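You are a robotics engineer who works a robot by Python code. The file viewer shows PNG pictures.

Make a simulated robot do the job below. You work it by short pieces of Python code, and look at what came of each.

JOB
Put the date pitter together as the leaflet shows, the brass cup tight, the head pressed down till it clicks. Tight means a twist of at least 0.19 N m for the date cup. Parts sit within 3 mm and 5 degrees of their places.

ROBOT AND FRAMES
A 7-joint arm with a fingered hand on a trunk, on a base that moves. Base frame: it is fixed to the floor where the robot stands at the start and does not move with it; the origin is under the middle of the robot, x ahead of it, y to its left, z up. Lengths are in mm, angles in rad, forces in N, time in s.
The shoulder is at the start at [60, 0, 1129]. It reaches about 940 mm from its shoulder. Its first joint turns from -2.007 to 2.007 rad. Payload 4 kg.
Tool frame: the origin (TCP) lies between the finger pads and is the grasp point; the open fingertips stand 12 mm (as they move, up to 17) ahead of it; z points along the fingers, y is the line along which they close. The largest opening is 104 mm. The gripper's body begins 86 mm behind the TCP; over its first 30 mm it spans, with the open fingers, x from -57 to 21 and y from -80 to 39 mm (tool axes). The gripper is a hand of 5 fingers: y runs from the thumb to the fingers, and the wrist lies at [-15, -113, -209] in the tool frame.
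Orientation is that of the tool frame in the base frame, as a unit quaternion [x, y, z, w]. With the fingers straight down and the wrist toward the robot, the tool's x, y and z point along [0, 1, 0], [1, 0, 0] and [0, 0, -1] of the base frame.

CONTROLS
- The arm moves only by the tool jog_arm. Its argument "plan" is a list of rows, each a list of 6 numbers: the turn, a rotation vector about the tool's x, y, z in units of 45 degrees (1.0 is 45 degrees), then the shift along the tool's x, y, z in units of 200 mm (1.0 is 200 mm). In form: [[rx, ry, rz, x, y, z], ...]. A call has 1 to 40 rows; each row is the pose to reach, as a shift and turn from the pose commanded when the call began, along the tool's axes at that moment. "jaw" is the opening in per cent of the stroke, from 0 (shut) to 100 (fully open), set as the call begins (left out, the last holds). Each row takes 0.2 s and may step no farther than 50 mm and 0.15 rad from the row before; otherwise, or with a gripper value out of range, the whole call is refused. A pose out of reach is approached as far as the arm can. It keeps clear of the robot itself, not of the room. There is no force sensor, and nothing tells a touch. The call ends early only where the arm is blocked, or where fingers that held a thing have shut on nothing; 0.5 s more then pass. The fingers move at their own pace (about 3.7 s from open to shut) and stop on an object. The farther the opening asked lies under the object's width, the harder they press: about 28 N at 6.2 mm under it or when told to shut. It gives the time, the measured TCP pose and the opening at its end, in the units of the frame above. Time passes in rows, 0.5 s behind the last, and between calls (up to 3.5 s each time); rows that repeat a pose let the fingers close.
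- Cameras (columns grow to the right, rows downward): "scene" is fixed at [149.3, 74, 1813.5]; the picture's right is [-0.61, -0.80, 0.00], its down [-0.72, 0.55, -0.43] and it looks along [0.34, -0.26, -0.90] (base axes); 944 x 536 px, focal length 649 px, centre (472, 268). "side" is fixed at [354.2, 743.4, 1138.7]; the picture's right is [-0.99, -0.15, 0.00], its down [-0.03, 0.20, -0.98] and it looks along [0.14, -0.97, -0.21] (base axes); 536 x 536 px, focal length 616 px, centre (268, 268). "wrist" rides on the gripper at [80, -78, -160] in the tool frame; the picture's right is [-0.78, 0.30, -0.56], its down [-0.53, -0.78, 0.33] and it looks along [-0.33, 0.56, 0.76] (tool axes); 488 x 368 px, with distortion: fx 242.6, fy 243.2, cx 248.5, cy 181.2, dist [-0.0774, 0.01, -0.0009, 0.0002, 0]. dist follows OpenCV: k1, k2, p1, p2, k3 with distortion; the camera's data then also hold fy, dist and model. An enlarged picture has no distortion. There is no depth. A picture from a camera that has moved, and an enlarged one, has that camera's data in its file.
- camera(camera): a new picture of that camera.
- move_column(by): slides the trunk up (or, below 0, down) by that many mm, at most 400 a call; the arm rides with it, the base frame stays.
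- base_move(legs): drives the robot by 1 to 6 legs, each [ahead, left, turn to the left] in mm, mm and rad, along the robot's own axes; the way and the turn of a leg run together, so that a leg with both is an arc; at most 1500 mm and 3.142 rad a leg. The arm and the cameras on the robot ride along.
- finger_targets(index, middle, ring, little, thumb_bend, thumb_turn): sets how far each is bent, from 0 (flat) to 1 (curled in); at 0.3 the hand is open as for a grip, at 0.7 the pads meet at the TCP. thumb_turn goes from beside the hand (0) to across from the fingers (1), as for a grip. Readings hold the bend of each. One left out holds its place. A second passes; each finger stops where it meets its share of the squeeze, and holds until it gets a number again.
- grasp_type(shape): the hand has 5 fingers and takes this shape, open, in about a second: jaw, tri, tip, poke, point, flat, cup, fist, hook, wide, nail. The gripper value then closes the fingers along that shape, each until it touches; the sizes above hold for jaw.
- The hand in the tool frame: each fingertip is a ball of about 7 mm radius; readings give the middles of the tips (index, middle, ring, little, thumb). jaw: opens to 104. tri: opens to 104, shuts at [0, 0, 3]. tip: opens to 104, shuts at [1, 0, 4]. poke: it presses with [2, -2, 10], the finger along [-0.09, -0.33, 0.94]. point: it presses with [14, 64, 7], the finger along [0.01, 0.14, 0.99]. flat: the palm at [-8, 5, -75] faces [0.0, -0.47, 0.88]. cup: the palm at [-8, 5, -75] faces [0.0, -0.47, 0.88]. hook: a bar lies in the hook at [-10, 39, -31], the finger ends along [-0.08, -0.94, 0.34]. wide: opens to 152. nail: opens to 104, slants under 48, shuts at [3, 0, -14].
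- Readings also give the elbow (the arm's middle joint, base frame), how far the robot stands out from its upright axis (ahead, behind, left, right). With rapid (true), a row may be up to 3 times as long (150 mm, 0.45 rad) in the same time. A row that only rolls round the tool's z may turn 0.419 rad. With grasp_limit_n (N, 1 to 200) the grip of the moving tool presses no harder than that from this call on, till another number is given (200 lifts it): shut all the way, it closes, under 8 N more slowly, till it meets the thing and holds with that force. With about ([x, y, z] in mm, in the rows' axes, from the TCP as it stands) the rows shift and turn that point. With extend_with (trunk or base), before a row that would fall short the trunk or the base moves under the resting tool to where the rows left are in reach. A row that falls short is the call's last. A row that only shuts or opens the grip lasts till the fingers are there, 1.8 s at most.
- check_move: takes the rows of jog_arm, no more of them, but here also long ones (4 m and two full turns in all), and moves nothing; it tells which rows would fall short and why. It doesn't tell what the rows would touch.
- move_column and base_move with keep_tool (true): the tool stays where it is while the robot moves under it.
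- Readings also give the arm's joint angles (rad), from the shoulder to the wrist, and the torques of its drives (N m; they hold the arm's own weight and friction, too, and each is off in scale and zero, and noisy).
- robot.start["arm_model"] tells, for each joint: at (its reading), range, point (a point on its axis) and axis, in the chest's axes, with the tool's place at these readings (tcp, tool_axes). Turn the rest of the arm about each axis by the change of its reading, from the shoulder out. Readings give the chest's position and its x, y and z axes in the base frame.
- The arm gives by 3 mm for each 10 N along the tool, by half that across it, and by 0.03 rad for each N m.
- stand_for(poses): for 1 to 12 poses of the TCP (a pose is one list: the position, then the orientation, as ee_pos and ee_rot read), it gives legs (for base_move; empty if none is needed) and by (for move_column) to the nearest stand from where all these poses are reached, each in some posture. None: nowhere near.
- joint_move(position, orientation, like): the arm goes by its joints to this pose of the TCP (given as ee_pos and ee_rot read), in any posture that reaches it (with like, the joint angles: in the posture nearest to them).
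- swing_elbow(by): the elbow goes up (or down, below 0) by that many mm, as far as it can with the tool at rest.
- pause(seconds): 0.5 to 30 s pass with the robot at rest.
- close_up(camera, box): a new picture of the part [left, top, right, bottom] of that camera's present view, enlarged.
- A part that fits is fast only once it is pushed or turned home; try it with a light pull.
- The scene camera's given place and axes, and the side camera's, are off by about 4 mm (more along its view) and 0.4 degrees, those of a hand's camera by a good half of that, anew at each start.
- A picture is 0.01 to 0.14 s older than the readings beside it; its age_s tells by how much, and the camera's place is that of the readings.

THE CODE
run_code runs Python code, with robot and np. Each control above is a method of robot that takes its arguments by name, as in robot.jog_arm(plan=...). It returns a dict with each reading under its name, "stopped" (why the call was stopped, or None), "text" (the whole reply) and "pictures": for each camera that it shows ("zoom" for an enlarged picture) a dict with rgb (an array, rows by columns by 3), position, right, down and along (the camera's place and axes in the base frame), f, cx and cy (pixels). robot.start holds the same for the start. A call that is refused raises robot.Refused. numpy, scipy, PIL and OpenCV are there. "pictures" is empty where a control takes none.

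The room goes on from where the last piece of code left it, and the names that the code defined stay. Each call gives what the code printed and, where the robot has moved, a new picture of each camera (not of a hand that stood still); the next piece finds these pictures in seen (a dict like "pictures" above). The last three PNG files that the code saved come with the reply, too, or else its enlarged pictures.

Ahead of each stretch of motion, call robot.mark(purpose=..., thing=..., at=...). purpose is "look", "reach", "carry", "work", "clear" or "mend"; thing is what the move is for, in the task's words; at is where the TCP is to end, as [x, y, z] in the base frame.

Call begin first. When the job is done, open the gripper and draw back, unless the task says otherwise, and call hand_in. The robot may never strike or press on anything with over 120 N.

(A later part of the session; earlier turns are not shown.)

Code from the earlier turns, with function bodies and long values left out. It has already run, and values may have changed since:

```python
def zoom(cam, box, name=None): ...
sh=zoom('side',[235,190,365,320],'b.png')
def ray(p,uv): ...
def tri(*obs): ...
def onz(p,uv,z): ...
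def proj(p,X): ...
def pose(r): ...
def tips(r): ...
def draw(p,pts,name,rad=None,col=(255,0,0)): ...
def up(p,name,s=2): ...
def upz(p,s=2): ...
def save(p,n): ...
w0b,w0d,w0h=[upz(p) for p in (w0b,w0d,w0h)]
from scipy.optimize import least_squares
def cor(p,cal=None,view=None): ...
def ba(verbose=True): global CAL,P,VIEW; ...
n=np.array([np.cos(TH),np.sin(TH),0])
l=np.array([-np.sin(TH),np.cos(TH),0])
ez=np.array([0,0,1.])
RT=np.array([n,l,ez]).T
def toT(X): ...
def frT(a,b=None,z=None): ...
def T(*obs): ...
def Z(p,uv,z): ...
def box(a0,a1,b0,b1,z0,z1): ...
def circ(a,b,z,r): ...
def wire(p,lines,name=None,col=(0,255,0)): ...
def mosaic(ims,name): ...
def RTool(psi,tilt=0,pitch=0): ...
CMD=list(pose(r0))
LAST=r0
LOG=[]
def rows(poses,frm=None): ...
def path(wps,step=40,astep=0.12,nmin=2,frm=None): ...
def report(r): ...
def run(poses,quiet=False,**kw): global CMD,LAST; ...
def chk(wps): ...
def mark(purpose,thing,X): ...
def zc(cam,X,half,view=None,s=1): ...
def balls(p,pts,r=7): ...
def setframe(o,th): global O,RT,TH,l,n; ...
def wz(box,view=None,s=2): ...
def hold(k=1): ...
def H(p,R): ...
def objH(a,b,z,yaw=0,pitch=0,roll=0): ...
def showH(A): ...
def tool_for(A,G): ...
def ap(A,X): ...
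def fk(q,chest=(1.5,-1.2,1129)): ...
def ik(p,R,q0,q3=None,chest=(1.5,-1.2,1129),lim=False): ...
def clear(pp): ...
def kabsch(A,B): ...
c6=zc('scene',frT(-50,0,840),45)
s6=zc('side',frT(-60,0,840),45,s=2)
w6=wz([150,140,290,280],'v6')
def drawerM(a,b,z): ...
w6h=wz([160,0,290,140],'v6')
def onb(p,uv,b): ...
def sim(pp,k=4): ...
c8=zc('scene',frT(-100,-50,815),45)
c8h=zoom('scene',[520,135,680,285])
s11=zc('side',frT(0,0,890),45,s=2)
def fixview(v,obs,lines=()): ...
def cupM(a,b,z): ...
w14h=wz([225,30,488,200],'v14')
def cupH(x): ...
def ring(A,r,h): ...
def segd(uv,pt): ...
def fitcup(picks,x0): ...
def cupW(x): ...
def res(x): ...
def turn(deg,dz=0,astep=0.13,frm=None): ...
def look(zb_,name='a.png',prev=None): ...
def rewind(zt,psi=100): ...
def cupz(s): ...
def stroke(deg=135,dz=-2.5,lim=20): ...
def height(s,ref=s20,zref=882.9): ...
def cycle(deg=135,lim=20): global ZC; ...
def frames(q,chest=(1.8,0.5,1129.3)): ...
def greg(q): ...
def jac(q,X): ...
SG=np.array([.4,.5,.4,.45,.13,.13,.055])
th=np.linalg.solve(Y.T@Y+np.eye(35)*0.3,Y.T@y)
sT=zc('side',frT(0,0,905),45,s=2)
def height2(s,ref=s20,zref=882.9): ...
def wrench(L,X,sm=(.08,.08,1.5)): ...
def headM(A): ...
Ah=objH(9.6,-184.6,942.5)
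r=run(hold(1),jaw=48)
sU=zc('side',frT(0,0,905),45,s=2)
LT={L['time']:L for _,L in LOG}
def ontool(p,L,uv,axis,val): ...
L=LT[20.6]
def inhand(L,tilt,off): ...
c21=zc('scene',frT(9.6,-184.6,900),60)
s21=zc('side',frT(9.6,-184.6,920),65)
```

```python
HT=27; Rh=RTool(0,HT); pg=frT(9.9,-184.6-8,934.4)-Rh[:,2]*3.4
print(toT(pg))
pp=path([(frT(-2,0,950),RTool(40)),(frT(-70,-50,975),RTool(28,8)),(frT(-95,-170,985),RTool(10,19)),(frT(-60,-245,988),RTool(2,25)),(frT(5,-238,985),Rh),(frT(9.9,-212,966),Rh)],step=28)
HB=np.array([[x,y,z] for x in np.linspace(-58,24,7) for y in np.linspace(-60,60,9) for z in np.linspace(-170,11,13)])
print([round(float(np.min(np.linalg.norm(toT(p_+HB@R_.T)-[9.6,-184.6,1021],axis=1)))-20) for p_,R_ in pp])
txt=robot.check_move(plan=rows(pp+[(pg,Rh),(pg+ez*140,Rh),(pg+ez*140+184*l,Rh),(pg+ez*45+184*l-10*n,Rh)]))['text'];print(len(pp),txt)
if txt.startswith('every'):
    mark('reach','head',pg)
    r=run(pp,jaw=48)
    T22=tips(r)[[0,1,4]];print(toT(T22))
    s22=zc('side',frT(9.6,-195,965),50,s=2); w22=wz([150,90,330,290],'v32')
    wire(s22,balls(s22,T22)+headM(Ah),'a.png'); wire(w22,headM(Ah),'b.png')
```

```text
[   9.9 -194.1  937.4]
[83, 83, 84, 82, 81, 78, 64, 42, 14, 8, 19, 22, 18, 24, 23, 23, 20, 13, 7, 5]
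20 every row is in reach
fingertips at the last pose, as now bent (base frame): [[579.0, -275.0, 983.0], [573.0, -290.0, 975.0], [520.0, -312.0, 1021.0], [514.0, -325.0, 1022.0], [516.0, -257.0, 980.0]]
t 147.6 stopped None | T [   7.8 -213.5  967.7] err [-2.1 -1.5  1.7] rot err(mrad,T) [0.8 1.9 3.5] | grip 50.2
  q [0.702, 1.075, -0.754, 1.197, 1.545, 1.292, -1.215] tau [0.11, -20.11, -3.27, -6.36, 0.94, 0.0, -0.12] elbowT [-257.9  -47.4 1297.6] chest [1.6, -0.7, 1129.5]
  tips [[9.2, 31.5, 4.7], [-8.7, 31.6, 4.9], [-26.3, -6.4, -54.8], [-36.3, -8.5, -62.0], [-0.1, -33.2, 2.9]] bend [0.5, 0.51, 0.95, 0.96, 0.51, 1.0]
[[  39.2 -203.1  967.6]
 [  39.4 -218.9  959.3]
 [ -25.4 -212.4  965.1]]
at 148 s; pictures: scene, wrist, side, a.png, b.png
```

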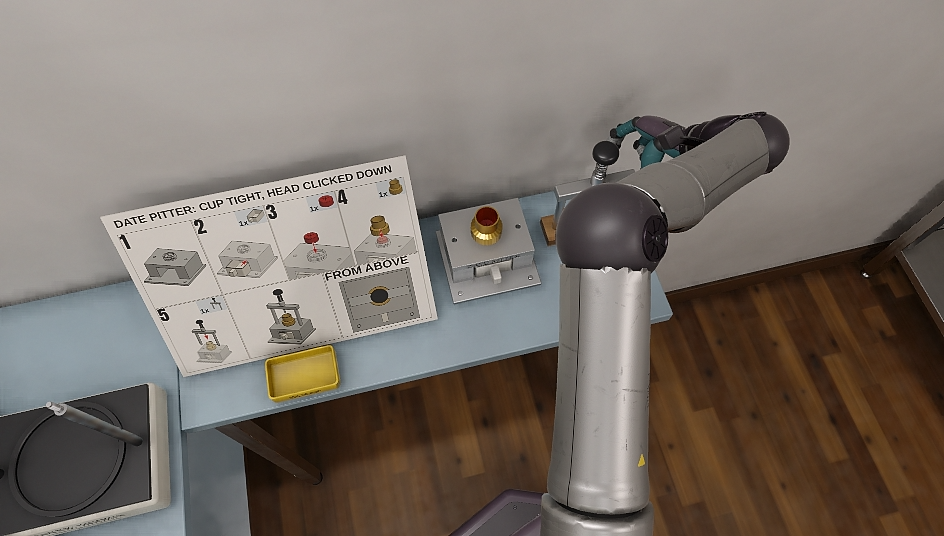

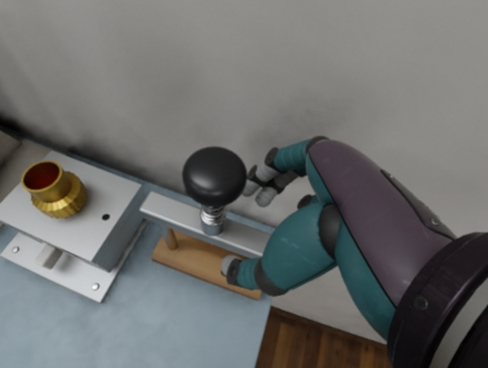

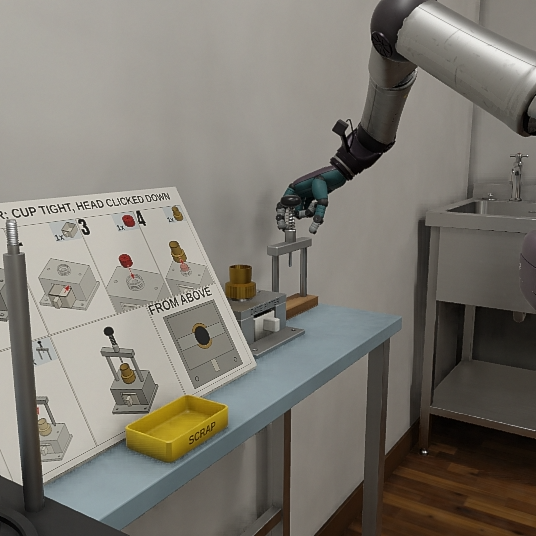

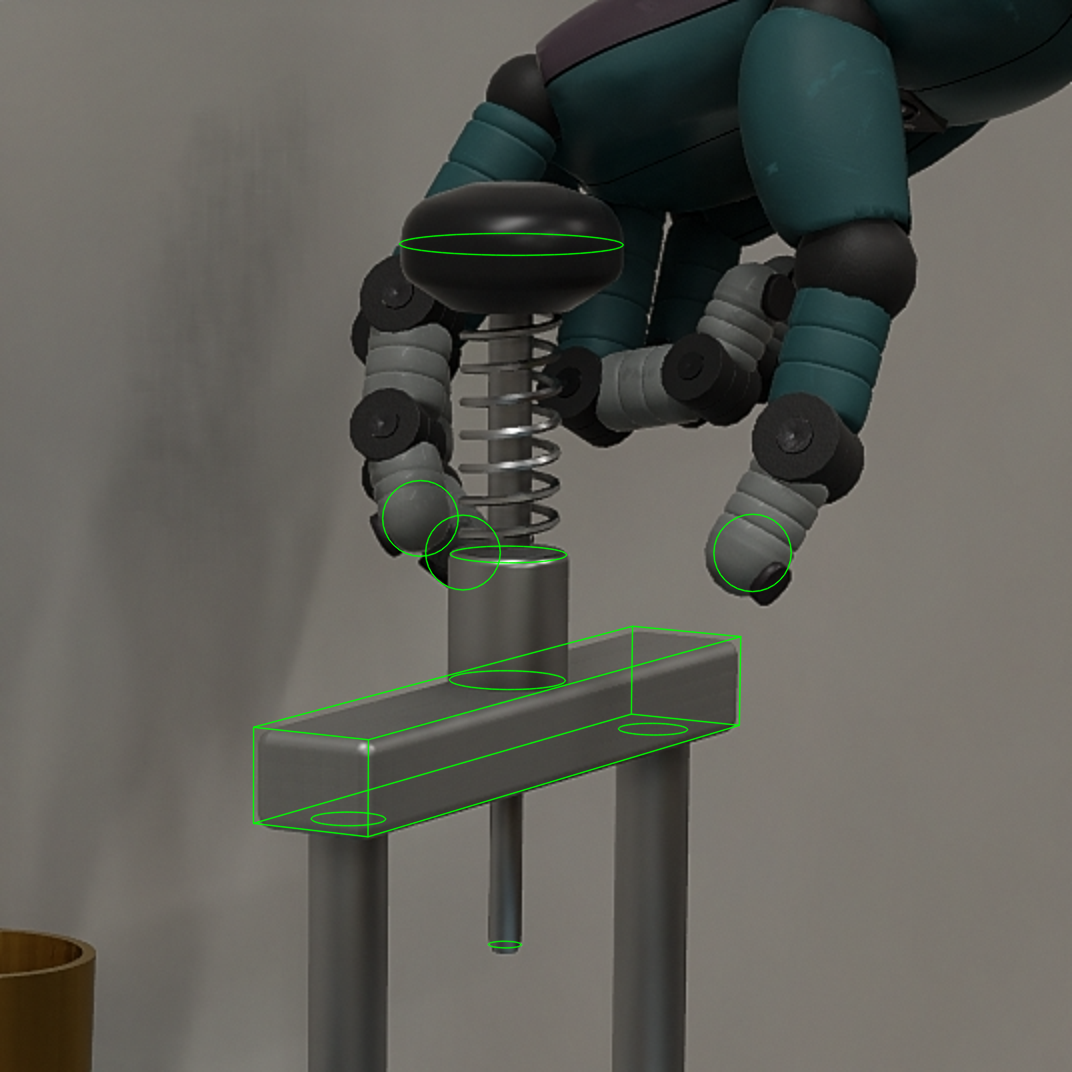

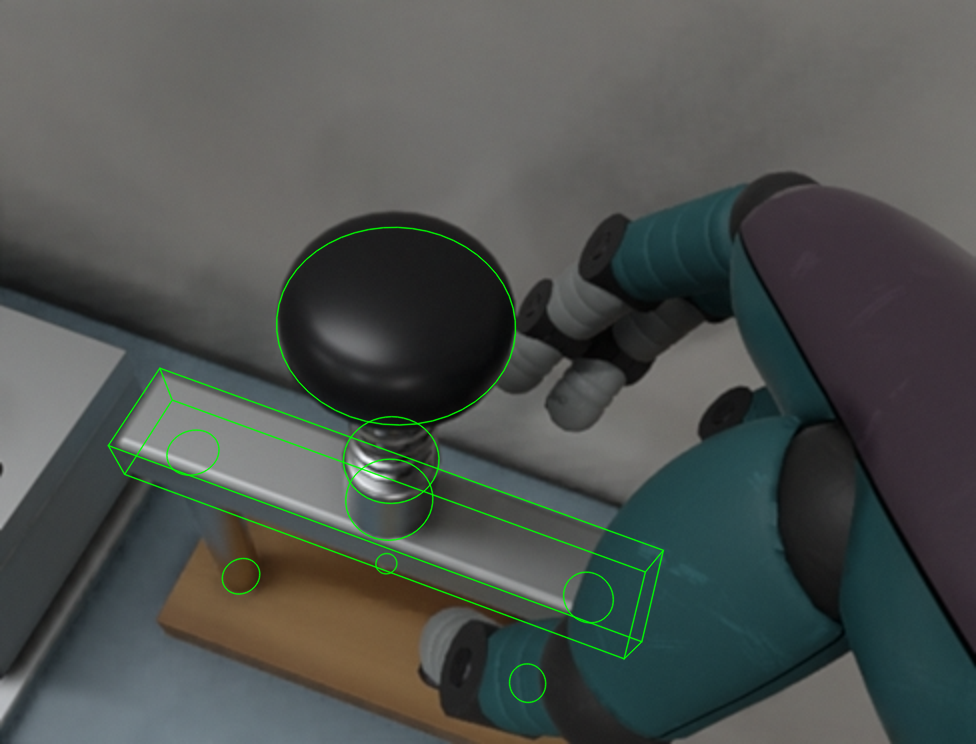

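```python
Ah=objH(9.6,-184.6,941.7)
r=run(path([(frT(11.5,-193.4,935.4),Rh)],step=9),jaw=34)
T23=tips(r)[[0,1,4]];print(toT(T23))
s23=zc('side',frT(9.6,-195,965),50,s=2); w23=wz([150,90,330,290],'v33'); c23=zc('scene',frT(9.6,-195,980),45)
mosaic([wire(s23,balls(s23,T23)+headM(Ah))[130:880,230:950],wire(w23,headM(Ah))[:,100:]],'a.png'); save(c23,'b.png')
```

```text
t 148.9 stopped None | T [  11.6 -194.5  936. ] err [ 0.1 -1.1  0.6] rot err(mrad,T) [-1.3  0.3 -4.2] | grip 35.7
  q [0.674, 1.098, -0.717, 1.25, 1.578, 1.23, -1.264] tau [0.59, -19.33, -2.92, -5.95, 0.91, 0.04, -0.09] elbowT [-250.9  -37.6 1289.6] chest [1.6, -0.7, 1129.5]
  tips [[9.4, 23.8, 3.5], [-9.2, 25.3, 4.1], [-26.3, -6.4, -54.8], [-37.1, -8.7, -62.0], [-0.3, -25.0, 3.0]] bend [0.57, 0.56, 0.95, 0.96, 0.56, 1.0]
[[  35.4 -184.6  937.1]
 [  36.8 -201.   928.2]
 [ -13.4 -193.3  933.2]]
at 149 s; pictures: scene, wrist, side, a.png, b.png
```

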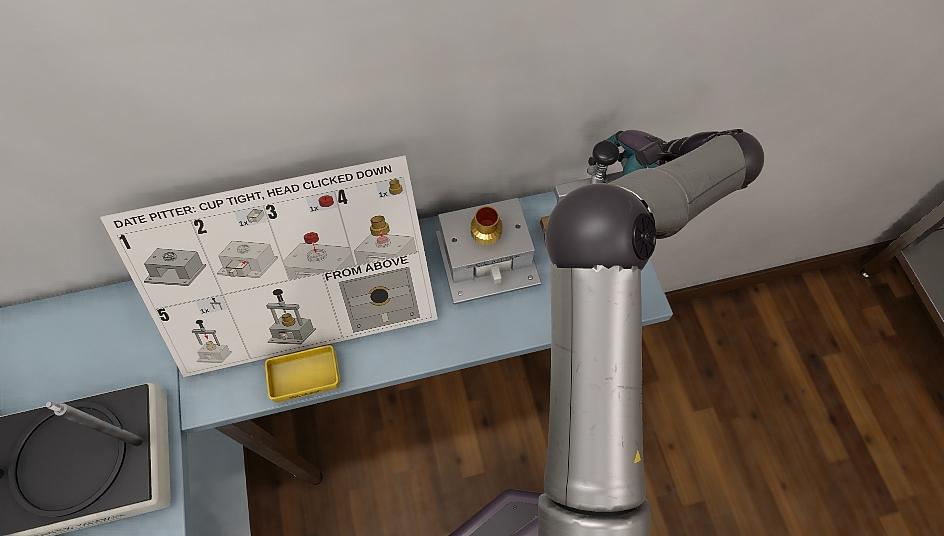

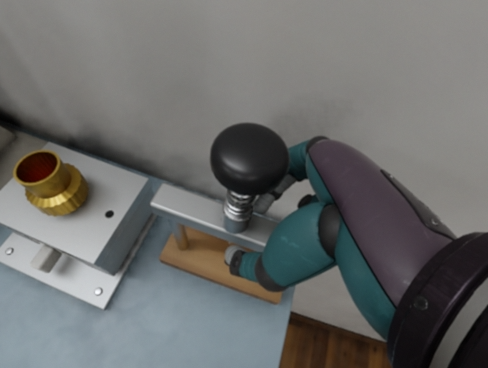

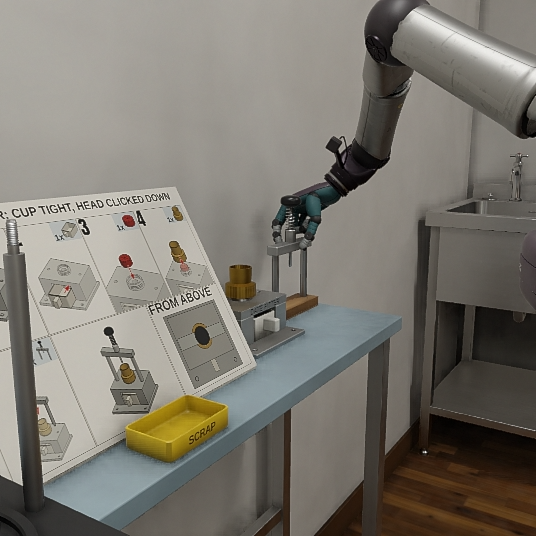

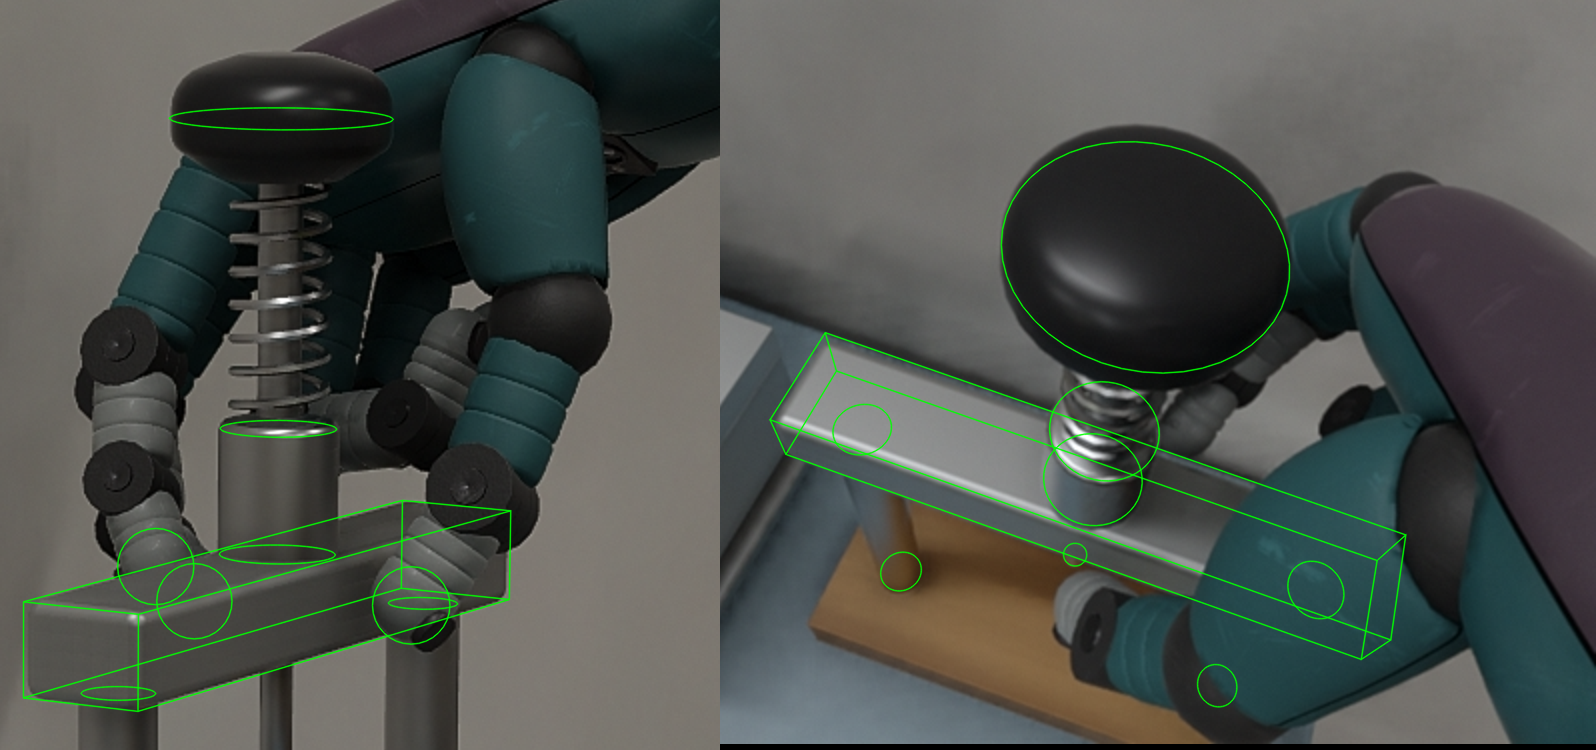

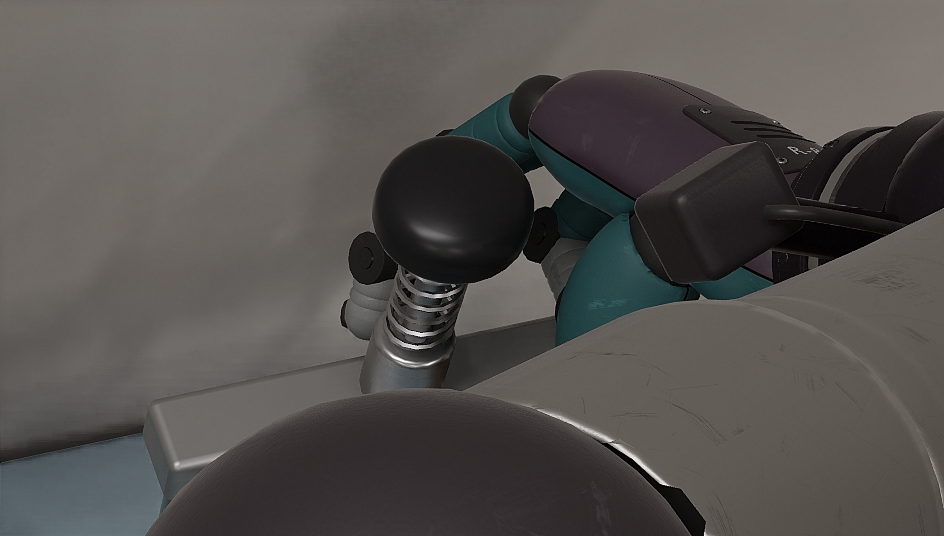

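```python
r=run([(CMD[0]-0.9*n,CMD[1])],jaw=0,grasp_limit_n=200)
w24=wz([150,90,330,290],'v34')
if r['grip_width']>12:
    mark('carry','head',frT(1,-9,986))
    r=run(path([(CMD[0]+ez*30,CMD[1])],step=7))
    print(wrench(r,np.array(r['ee_pos'])))
    s25=zc('side',frT(9.6,-185,930),75,s=2); w25=wz([150,90,330,290],'v35')
    wire(s25,headM(H(ez*30,np.eye(3))@Ah),'a.png'); mosaic([w24['rgb'][:,100:800],w25['rgb'][:,100:800]],'b.png')
```

```text
t 151.3 stopped None | T [  10.1 -194.   934.9] err [-0.5 -0.6 -0.5] rot err(mrad,T) [-1.3  0.3 -4.2] | grip 16.9
  q [0.67, 1.094, -0.717, 1.258, 1.578, 1.229, -1.269] tau [0.21, -21.76, -3.45, -6.52, 1.11, 0.46, -0.02] elbowT [-253.7  -36.4 1291.3] chest [1.7, -0.8, 1129.5]
  tips [[9.1, 14.4, 3.6], [-7.7, 15.0, 4.3], [-25.5, -5.2, -64.6], [-36.9, -6.2, -69.8], [-0.2, -17.3, 2.8]] bend [0.64, 0.64, 1.0, 1.0, 0.61, 1.0]
t 152.9 stopped None | T [  11.2 -193.8  966. ] err [ 0.6 -0.4  0.6] rot err(mrad,T) [-1.3  0.3 -4.2] | grip 15.9
  q [0.654, 1.049, -0.75, 1.253, 1.552, 1.258, -1.218] tau [0.64, -21.0, -3.52, -7.36, 1.2, 0.49, 0.05] elbowT [-259.3  -28.3 1302.6] chest [1.7, -0.8, 1129.0]
  tips [[10.0, 14.8, 4.9], [-6.1, 15.1, 2.8], [-25.0, -4.3, -66.5], [-36.9, -6.2, -69.8], [0.8, -17.6, 3.2]] bend [0.64, 0.64, 1.0, 1.0, 0.61, 1.0]
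([-0.3, 0.0, 2.9], [-0.0, 0.02, 0.04], [0.64, 0.61, 0.69, 0.08, 0.08, 0.1])
at 153 s; pictures: scene, wrist, side, a.png, b.png
```

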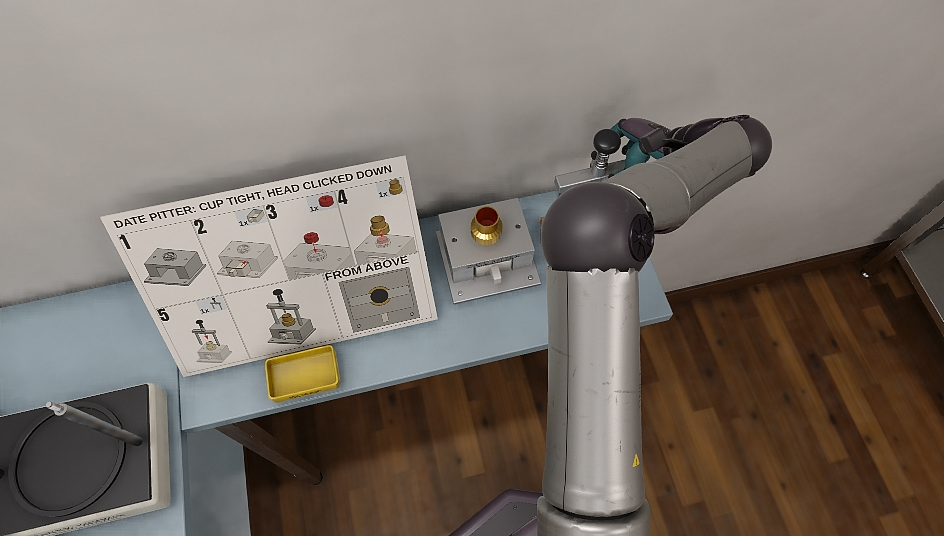

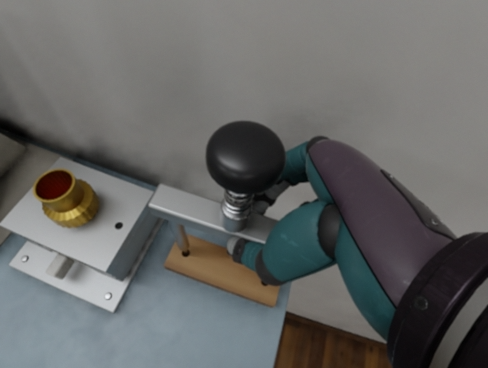

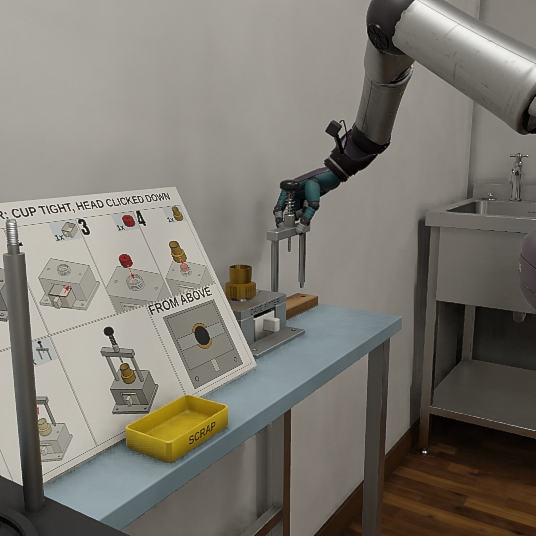

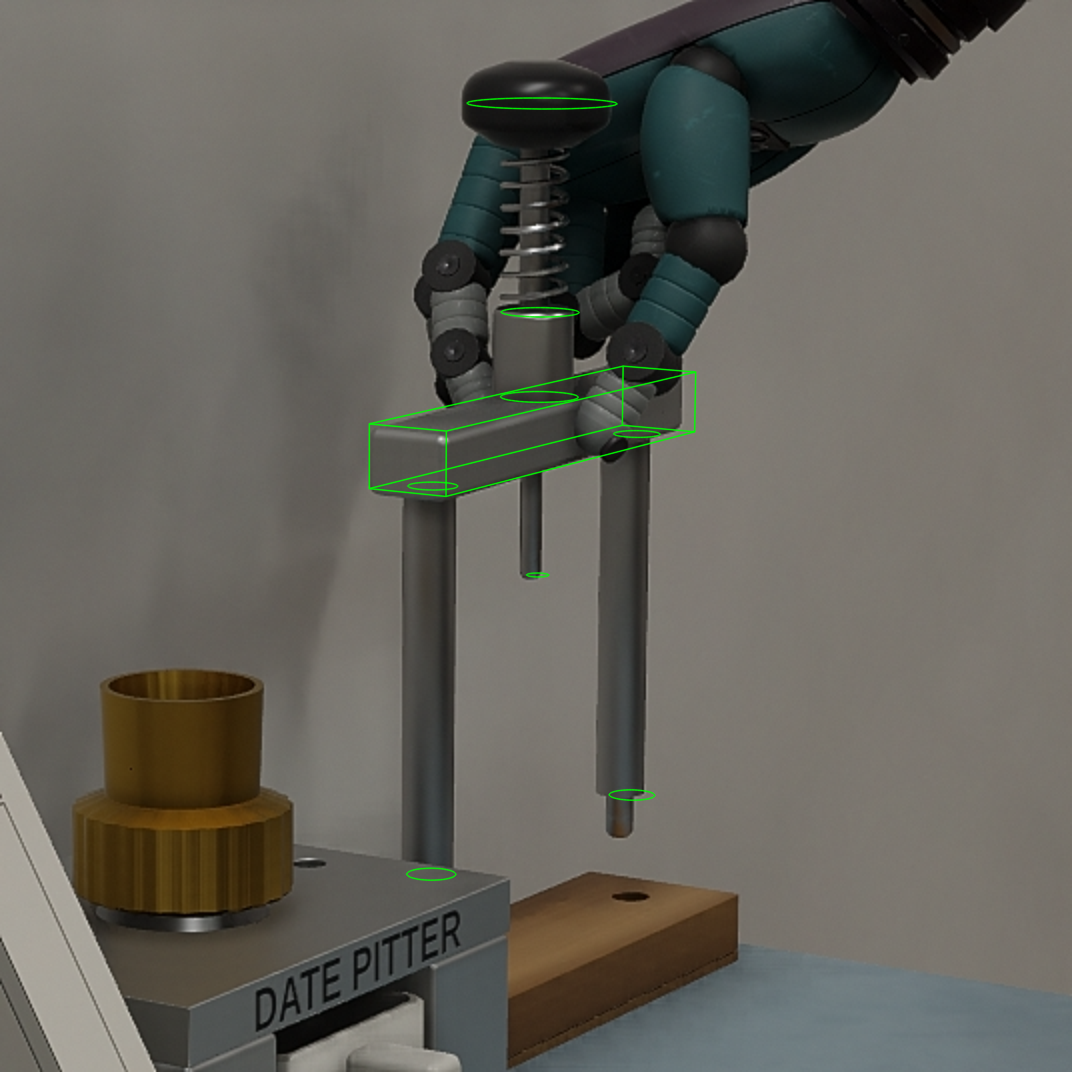

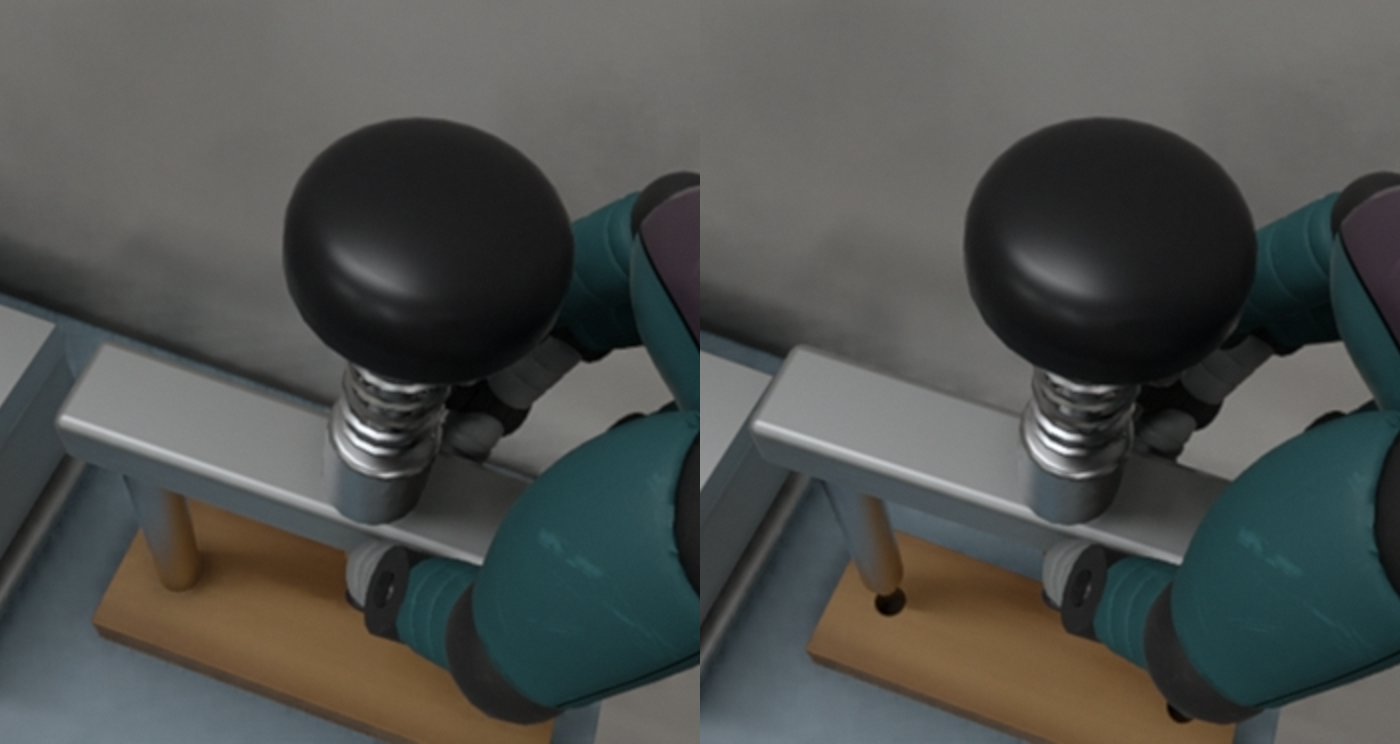

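```python
Gh=np.linalg.inv(H(*CMD))@objH(11.2,-184.3,971.3,1.2,0,-0.6)
pp=path([tool_for(objH(*w),Gh) for w in [(10,-172,1035,1),(6,-110,1078,.5),(1,-22,1076),(0,0,1045),(0,0,1011)]],step=22)
txt=robot.check_move(plan=rows(pp))['text'];print(len(pp),txt)
r=run(pp)
s26=zc('side',frT(0,0,885),45,s=2); s26t=zc('side',frT(0,0,1030),62,s=2); w26=wz([140,160,320,310],'v36'); c26=zc('scene',frT(0,0,940),55)
save(s26,'a.png');save(w26,'b.png');save(c26,'c.png');save(s26t,'d.png')
```

```text
18 every row is in reach
fingertips at the last pose, as now bent (base frame): [[564.0, -267.0, 1006.0], [558.0, -280.0, 1000.0], [520.0, -316.0, 1052.0], [513.0, -327.0, 1050.0], [530.0, -261.0, 1003.0]]
t 157.2 stopped None | T [  -2.3   -7.4 1007.5] err [-1.5  1.6  2.5] rot err(mrad,T) [ 2.2  0.1 -1.6] | grip 16.1
  q [0.201, 0.764, -0.794, 1.682, 1.587, 1.016, -1.175] tau [1.47, -16.14, -3.55, -7.14, 1.25, 0.39, -0.01] elbowT [-320.4   95.6 1381.5] chest [1.7, -0.9, 1129.9]
  tips [[7.6, 15.5, 4.2], [-11.7, 14.7, 4.3], [-25.0, -4.3, -66.5], [-36.9, -6.2, -69.8], [-1.1, -17.6, 3.2]] bend [0.64, 0.64, 1.0, 1.0, 0.62, 1.0]
at 157 s; pictures: scene, wrist, side, b.png, c.png, d.png
```

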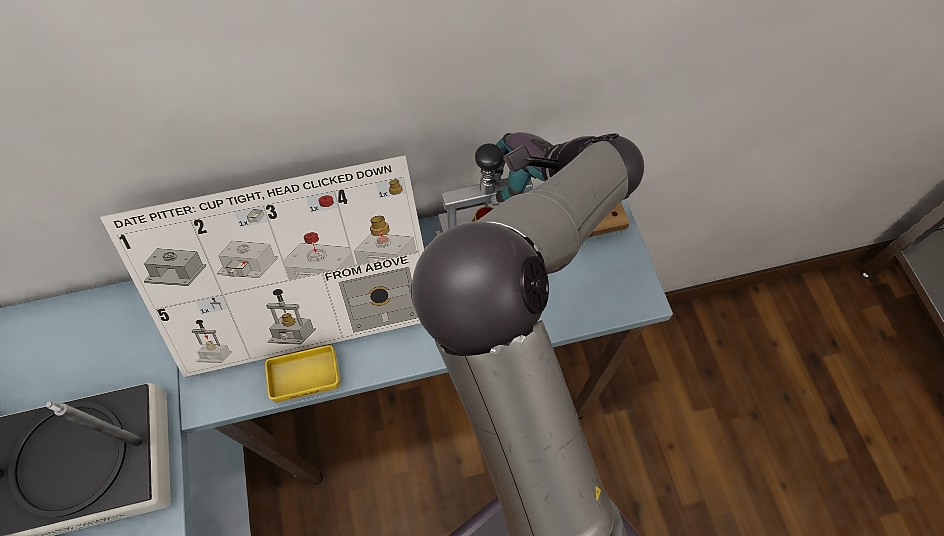

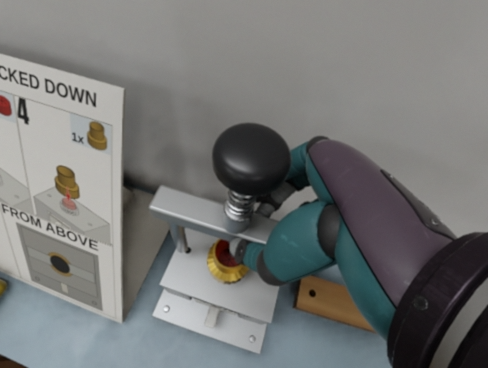

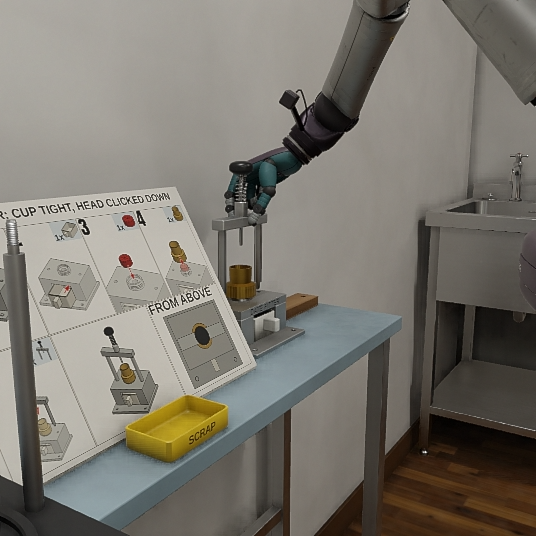

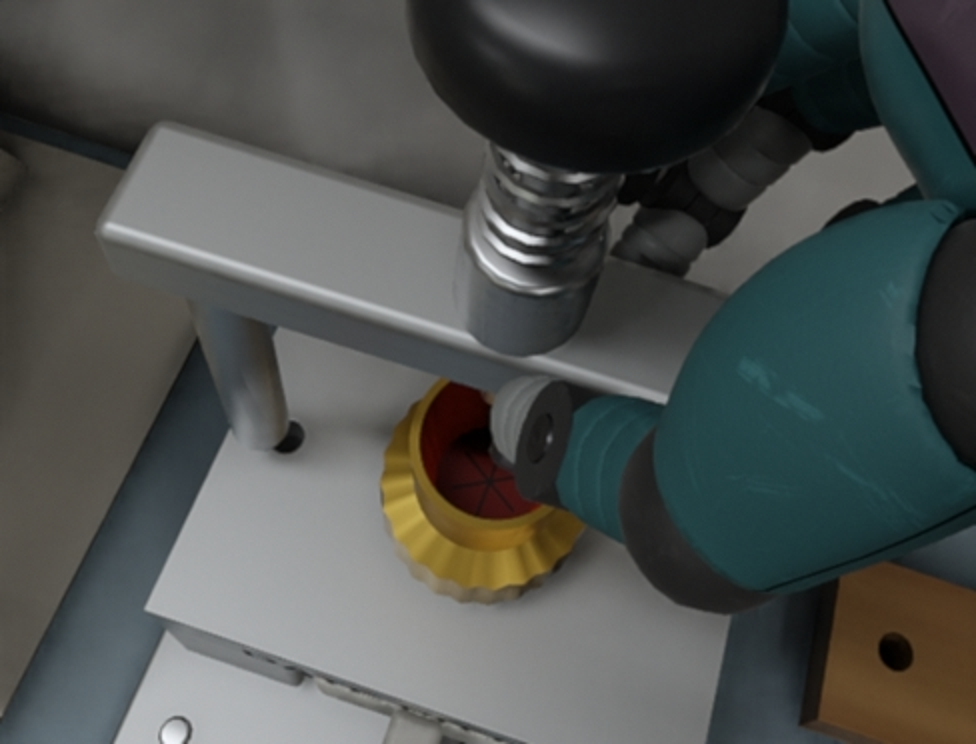

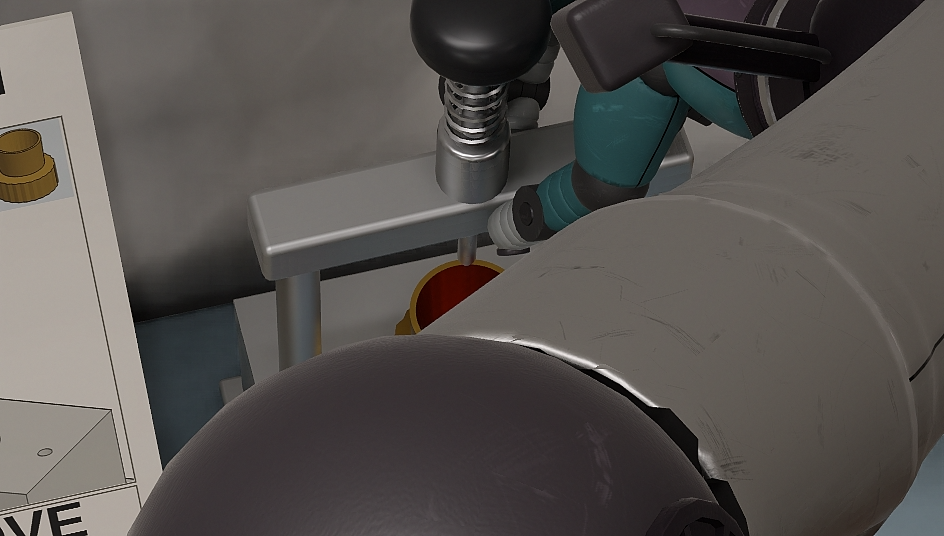

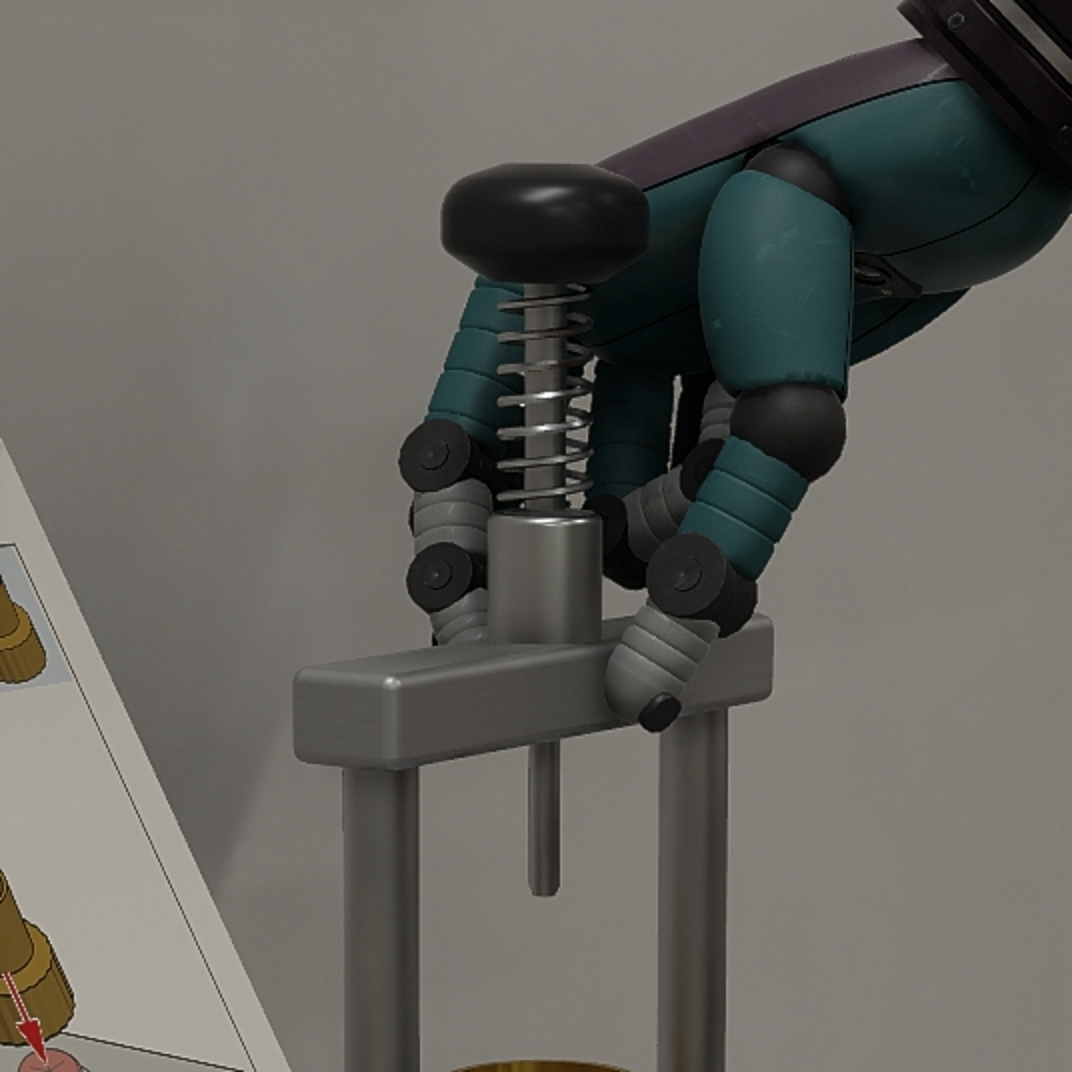

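View /workdir/runs/start0/a.png

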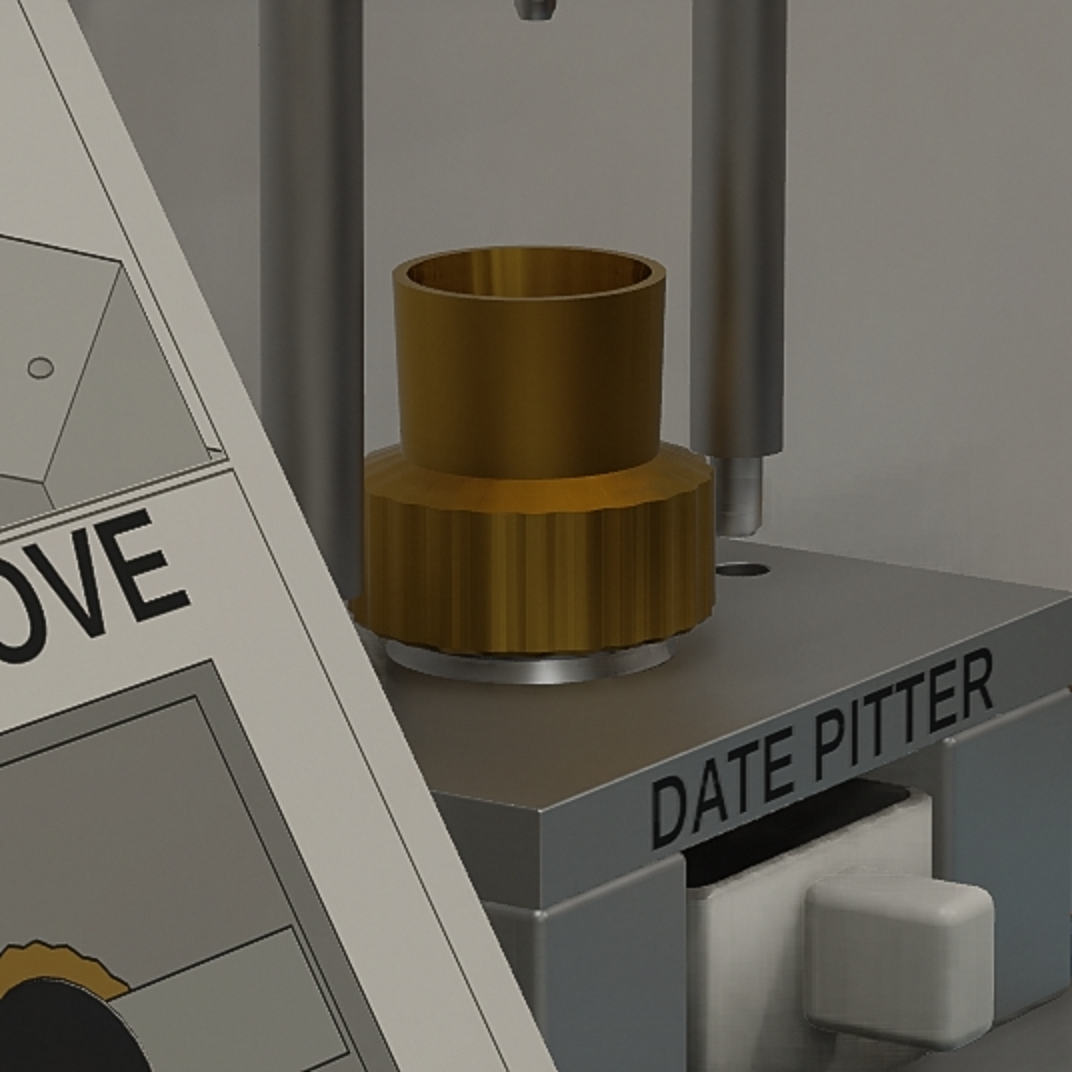

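```python
fixview('v36',[(w26,(146,609),P['base top front L']),(w26,(174,731),P['screw L']),(w26,(287,437),P['hole L'])])
print('side hole R resid',proj(cor(s26),P['hole R'])-np.array([741,569]),'cup',proj(cor(s26),frT(0,0,925.3))-np.array([529.5,272]))
def headH(x): return objH(*x)
def fithead(lines,pts,circs,x0):
    def res(x):
        A=headH(x);out=[]
        for p,b,uvs in lines:
            q=cor(p);uv=proj(q,ap(A,[(0,b,-140),(0,b,90)]));s=np.linalg.norm(A[:3,3]-q['position'])/q['f']
            out+=[segd(uv,np.array(u,float))*s for u in uvs]
        for p,X,u in pts:
            q=cor(p);Y=ap(A,X);out+=list((proj(q,Y)-u)*np.linalg.norm(Y-q['position'])/q['f'])
        for p,b,z,r_,uvs in circs:
            q=cor(p);Y=ring(A@H([0,b,0],np.eye(3)),r_,z);uv=proj(q,Y);s=np.linalg.norm(Y[0]-q['position'])/q['f']
            out+=[segd(uv,np.array(u,float))*s for u in uvs]
        return out
    s=least_squares(res,x0,loss='soft_l1',f_scale=.3);A=headH(s.x)
    print('head',s.x.round(2).tolist(),'res',s.fun,'\npins',toT(ap(A,[(0,55,-133.5),(0,-55,-133.5)])).round(2).tolist());return s.x
def headM(A):
    out=[]
    c=[np.array([a,b,z]) for a in(-11.7,11.7) for b in(-67.6,67.6) for z in(-17.5,0)]
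    out+=[ap(A,[c[i],c[j]]) for i in range(8) for j in range(i) if bin(i^j).count('1')==1]
    for b in(-55,55):
        for z,r_ in((-40,7),(-80,7),(-121.3,7),(-133,4)): out.append(ring(A@H([0,b,0],np.eye(3)),r_,z)[::15])
    for z,r_ in((0,10.8),(23,10.8),(79,20),(-49.5,3)): out.append(ring(A,r_,z)[::15])
    return out
x26=fithead([(s26,55,[(311.5,50),(313,400)]),(s26,-55,[(740,50),(737.3,400)]),(s26t,0,[(545,580)]),(s26t,55,[(381,800)]),(s26t,-55,[(693.5,800)]),(w26,55,[(236,340)]),(c26,55,[(299,320)]),(c26,0,[(481,20),(467,255)])],
[(s26,(0,-55,-121.3),(737,450)),(s26,(0,0,-49.8),(535,18)),(s26t,(0,0,79.2),(546,223))],
[(w26,55,-121.3,7,[(260,450),(288,428),(234,432)]),(w26,0,0,10.8,[(520,356),(470,335),(575,335)]),(c26,0,0,10.8,[(471,203),(440,188),(503,188)])],[0,0,1010,0,0,0])
HOL=circ(0,55,870.3,4.5)+circ(0,-55,870.3,4.5)
mosaic([wire(w26,headM(headH(x26))+HOL)[80:680,60:760],wire(c26,headM(headH(x26))+HOL)[:,220:720]],'a.png')
mosaic([wire(s26,headM(headH(x26))+HOL)[:700,230:820],wire(s26t,headM(headH(x26)))[140:940,270:800]],'b.png')
```

```text
v36 [-0.13, -0.04, -0.06] [ 0.2 -0.7 -1.6] [-0.2 -0.1  0.1  0.4  0.1 -0.4]
side hole R resid [-0.8 -0.8] cup [-1.5  0.1]
head [-3.14, 1.52, 1012.17, 1.44, -0.05, 0.87] res [ 0.2  0.2  0.1  0.   0.1  0.1  0.1 -0.3 -0.1 -0.2 -0.1 -0.  -0.6 -0.   0.2 -0.2 -0.1 -0.1 -0.1 -0.4 -0.4 -0.1  0.4 -0.3  0.3 -0.3] 
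pins [[-4.46, 58.52, 879.51], [-1.69, -51.43, 877.85]]
at 157 s; pictures: a.png, b.png
```

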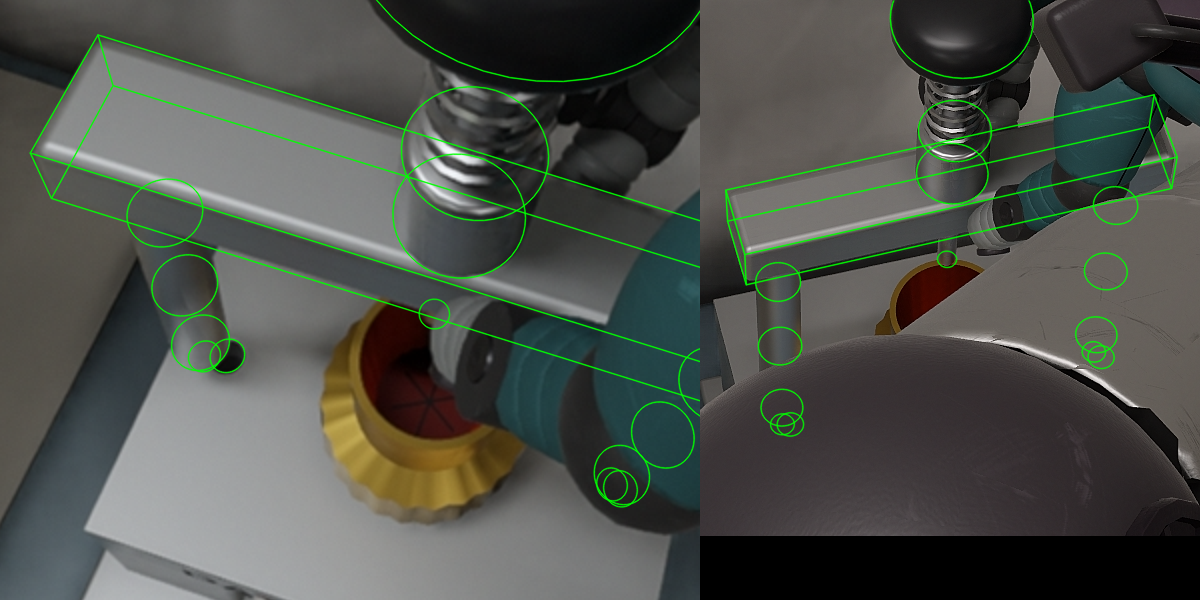

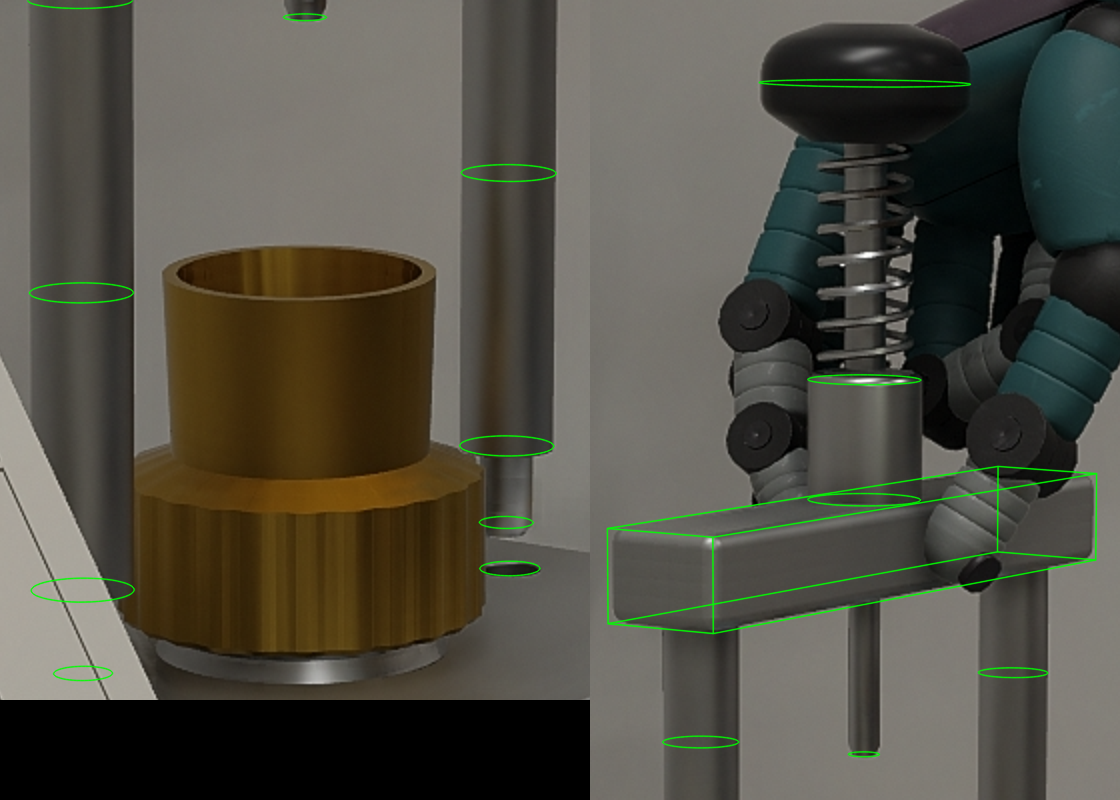

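```python
Gh=np.linalg.inv(H(*CMD))@headH(x26)
r=run(path([tool_for(objH(0,0,1007.4),Gh)],step=2.5,astep=0.012))
def lookhead(x,v):
    s=zc('side',frT(0,0,885),45,s=2); st=zc('side',frT(0,0,1030),62,s=2); w=wz([140,160,320,310],v); c=zc('scene',frT(0,0,940),55)
    return s,st,w,c
s27,s27t,w27,c27=lookhead(None,'v37')
A_=objH(0,0,1007.4)
save(w27,'a.png'); wire(c27,headM(A_),'c.png')
mosaic([wire(s27,headM(A_)+HOL)[:700,230:820],wire(s27t,headM(A_))[140:940,270:800]],'b.png')
```

```text
t 158.7 stopped None | T [   1.6   -9.7 1000.9] err [-0.5  1.   0.5] rot err(mrad,T) [3.6 1.5 3.5] | grip 16.4
  q [0.197, 0.775, -0.792, 1.681, 1.597, 0.991, -1.169] tau [0.5, -16.27, -3.62, -6.77, 1.24, 0.19, 0.01] elbowT [-313.5   94.2 1380.4] chest [1.7, -1.0, 1129.9]
  tips [[7.6, 15.5, 4.2], [-15.0, 13.9, 3.7], [-25.0, -4.3, -66.5], [-36.9, -6.2, -69.8], [-1.1, -17.6, 3.2]] bend [0.64, 0.65, 1.0, 1.0, 0.62, 1.0]
at 159 s; pictures: scene, wrist, side, a.png, c.png, b.png
```

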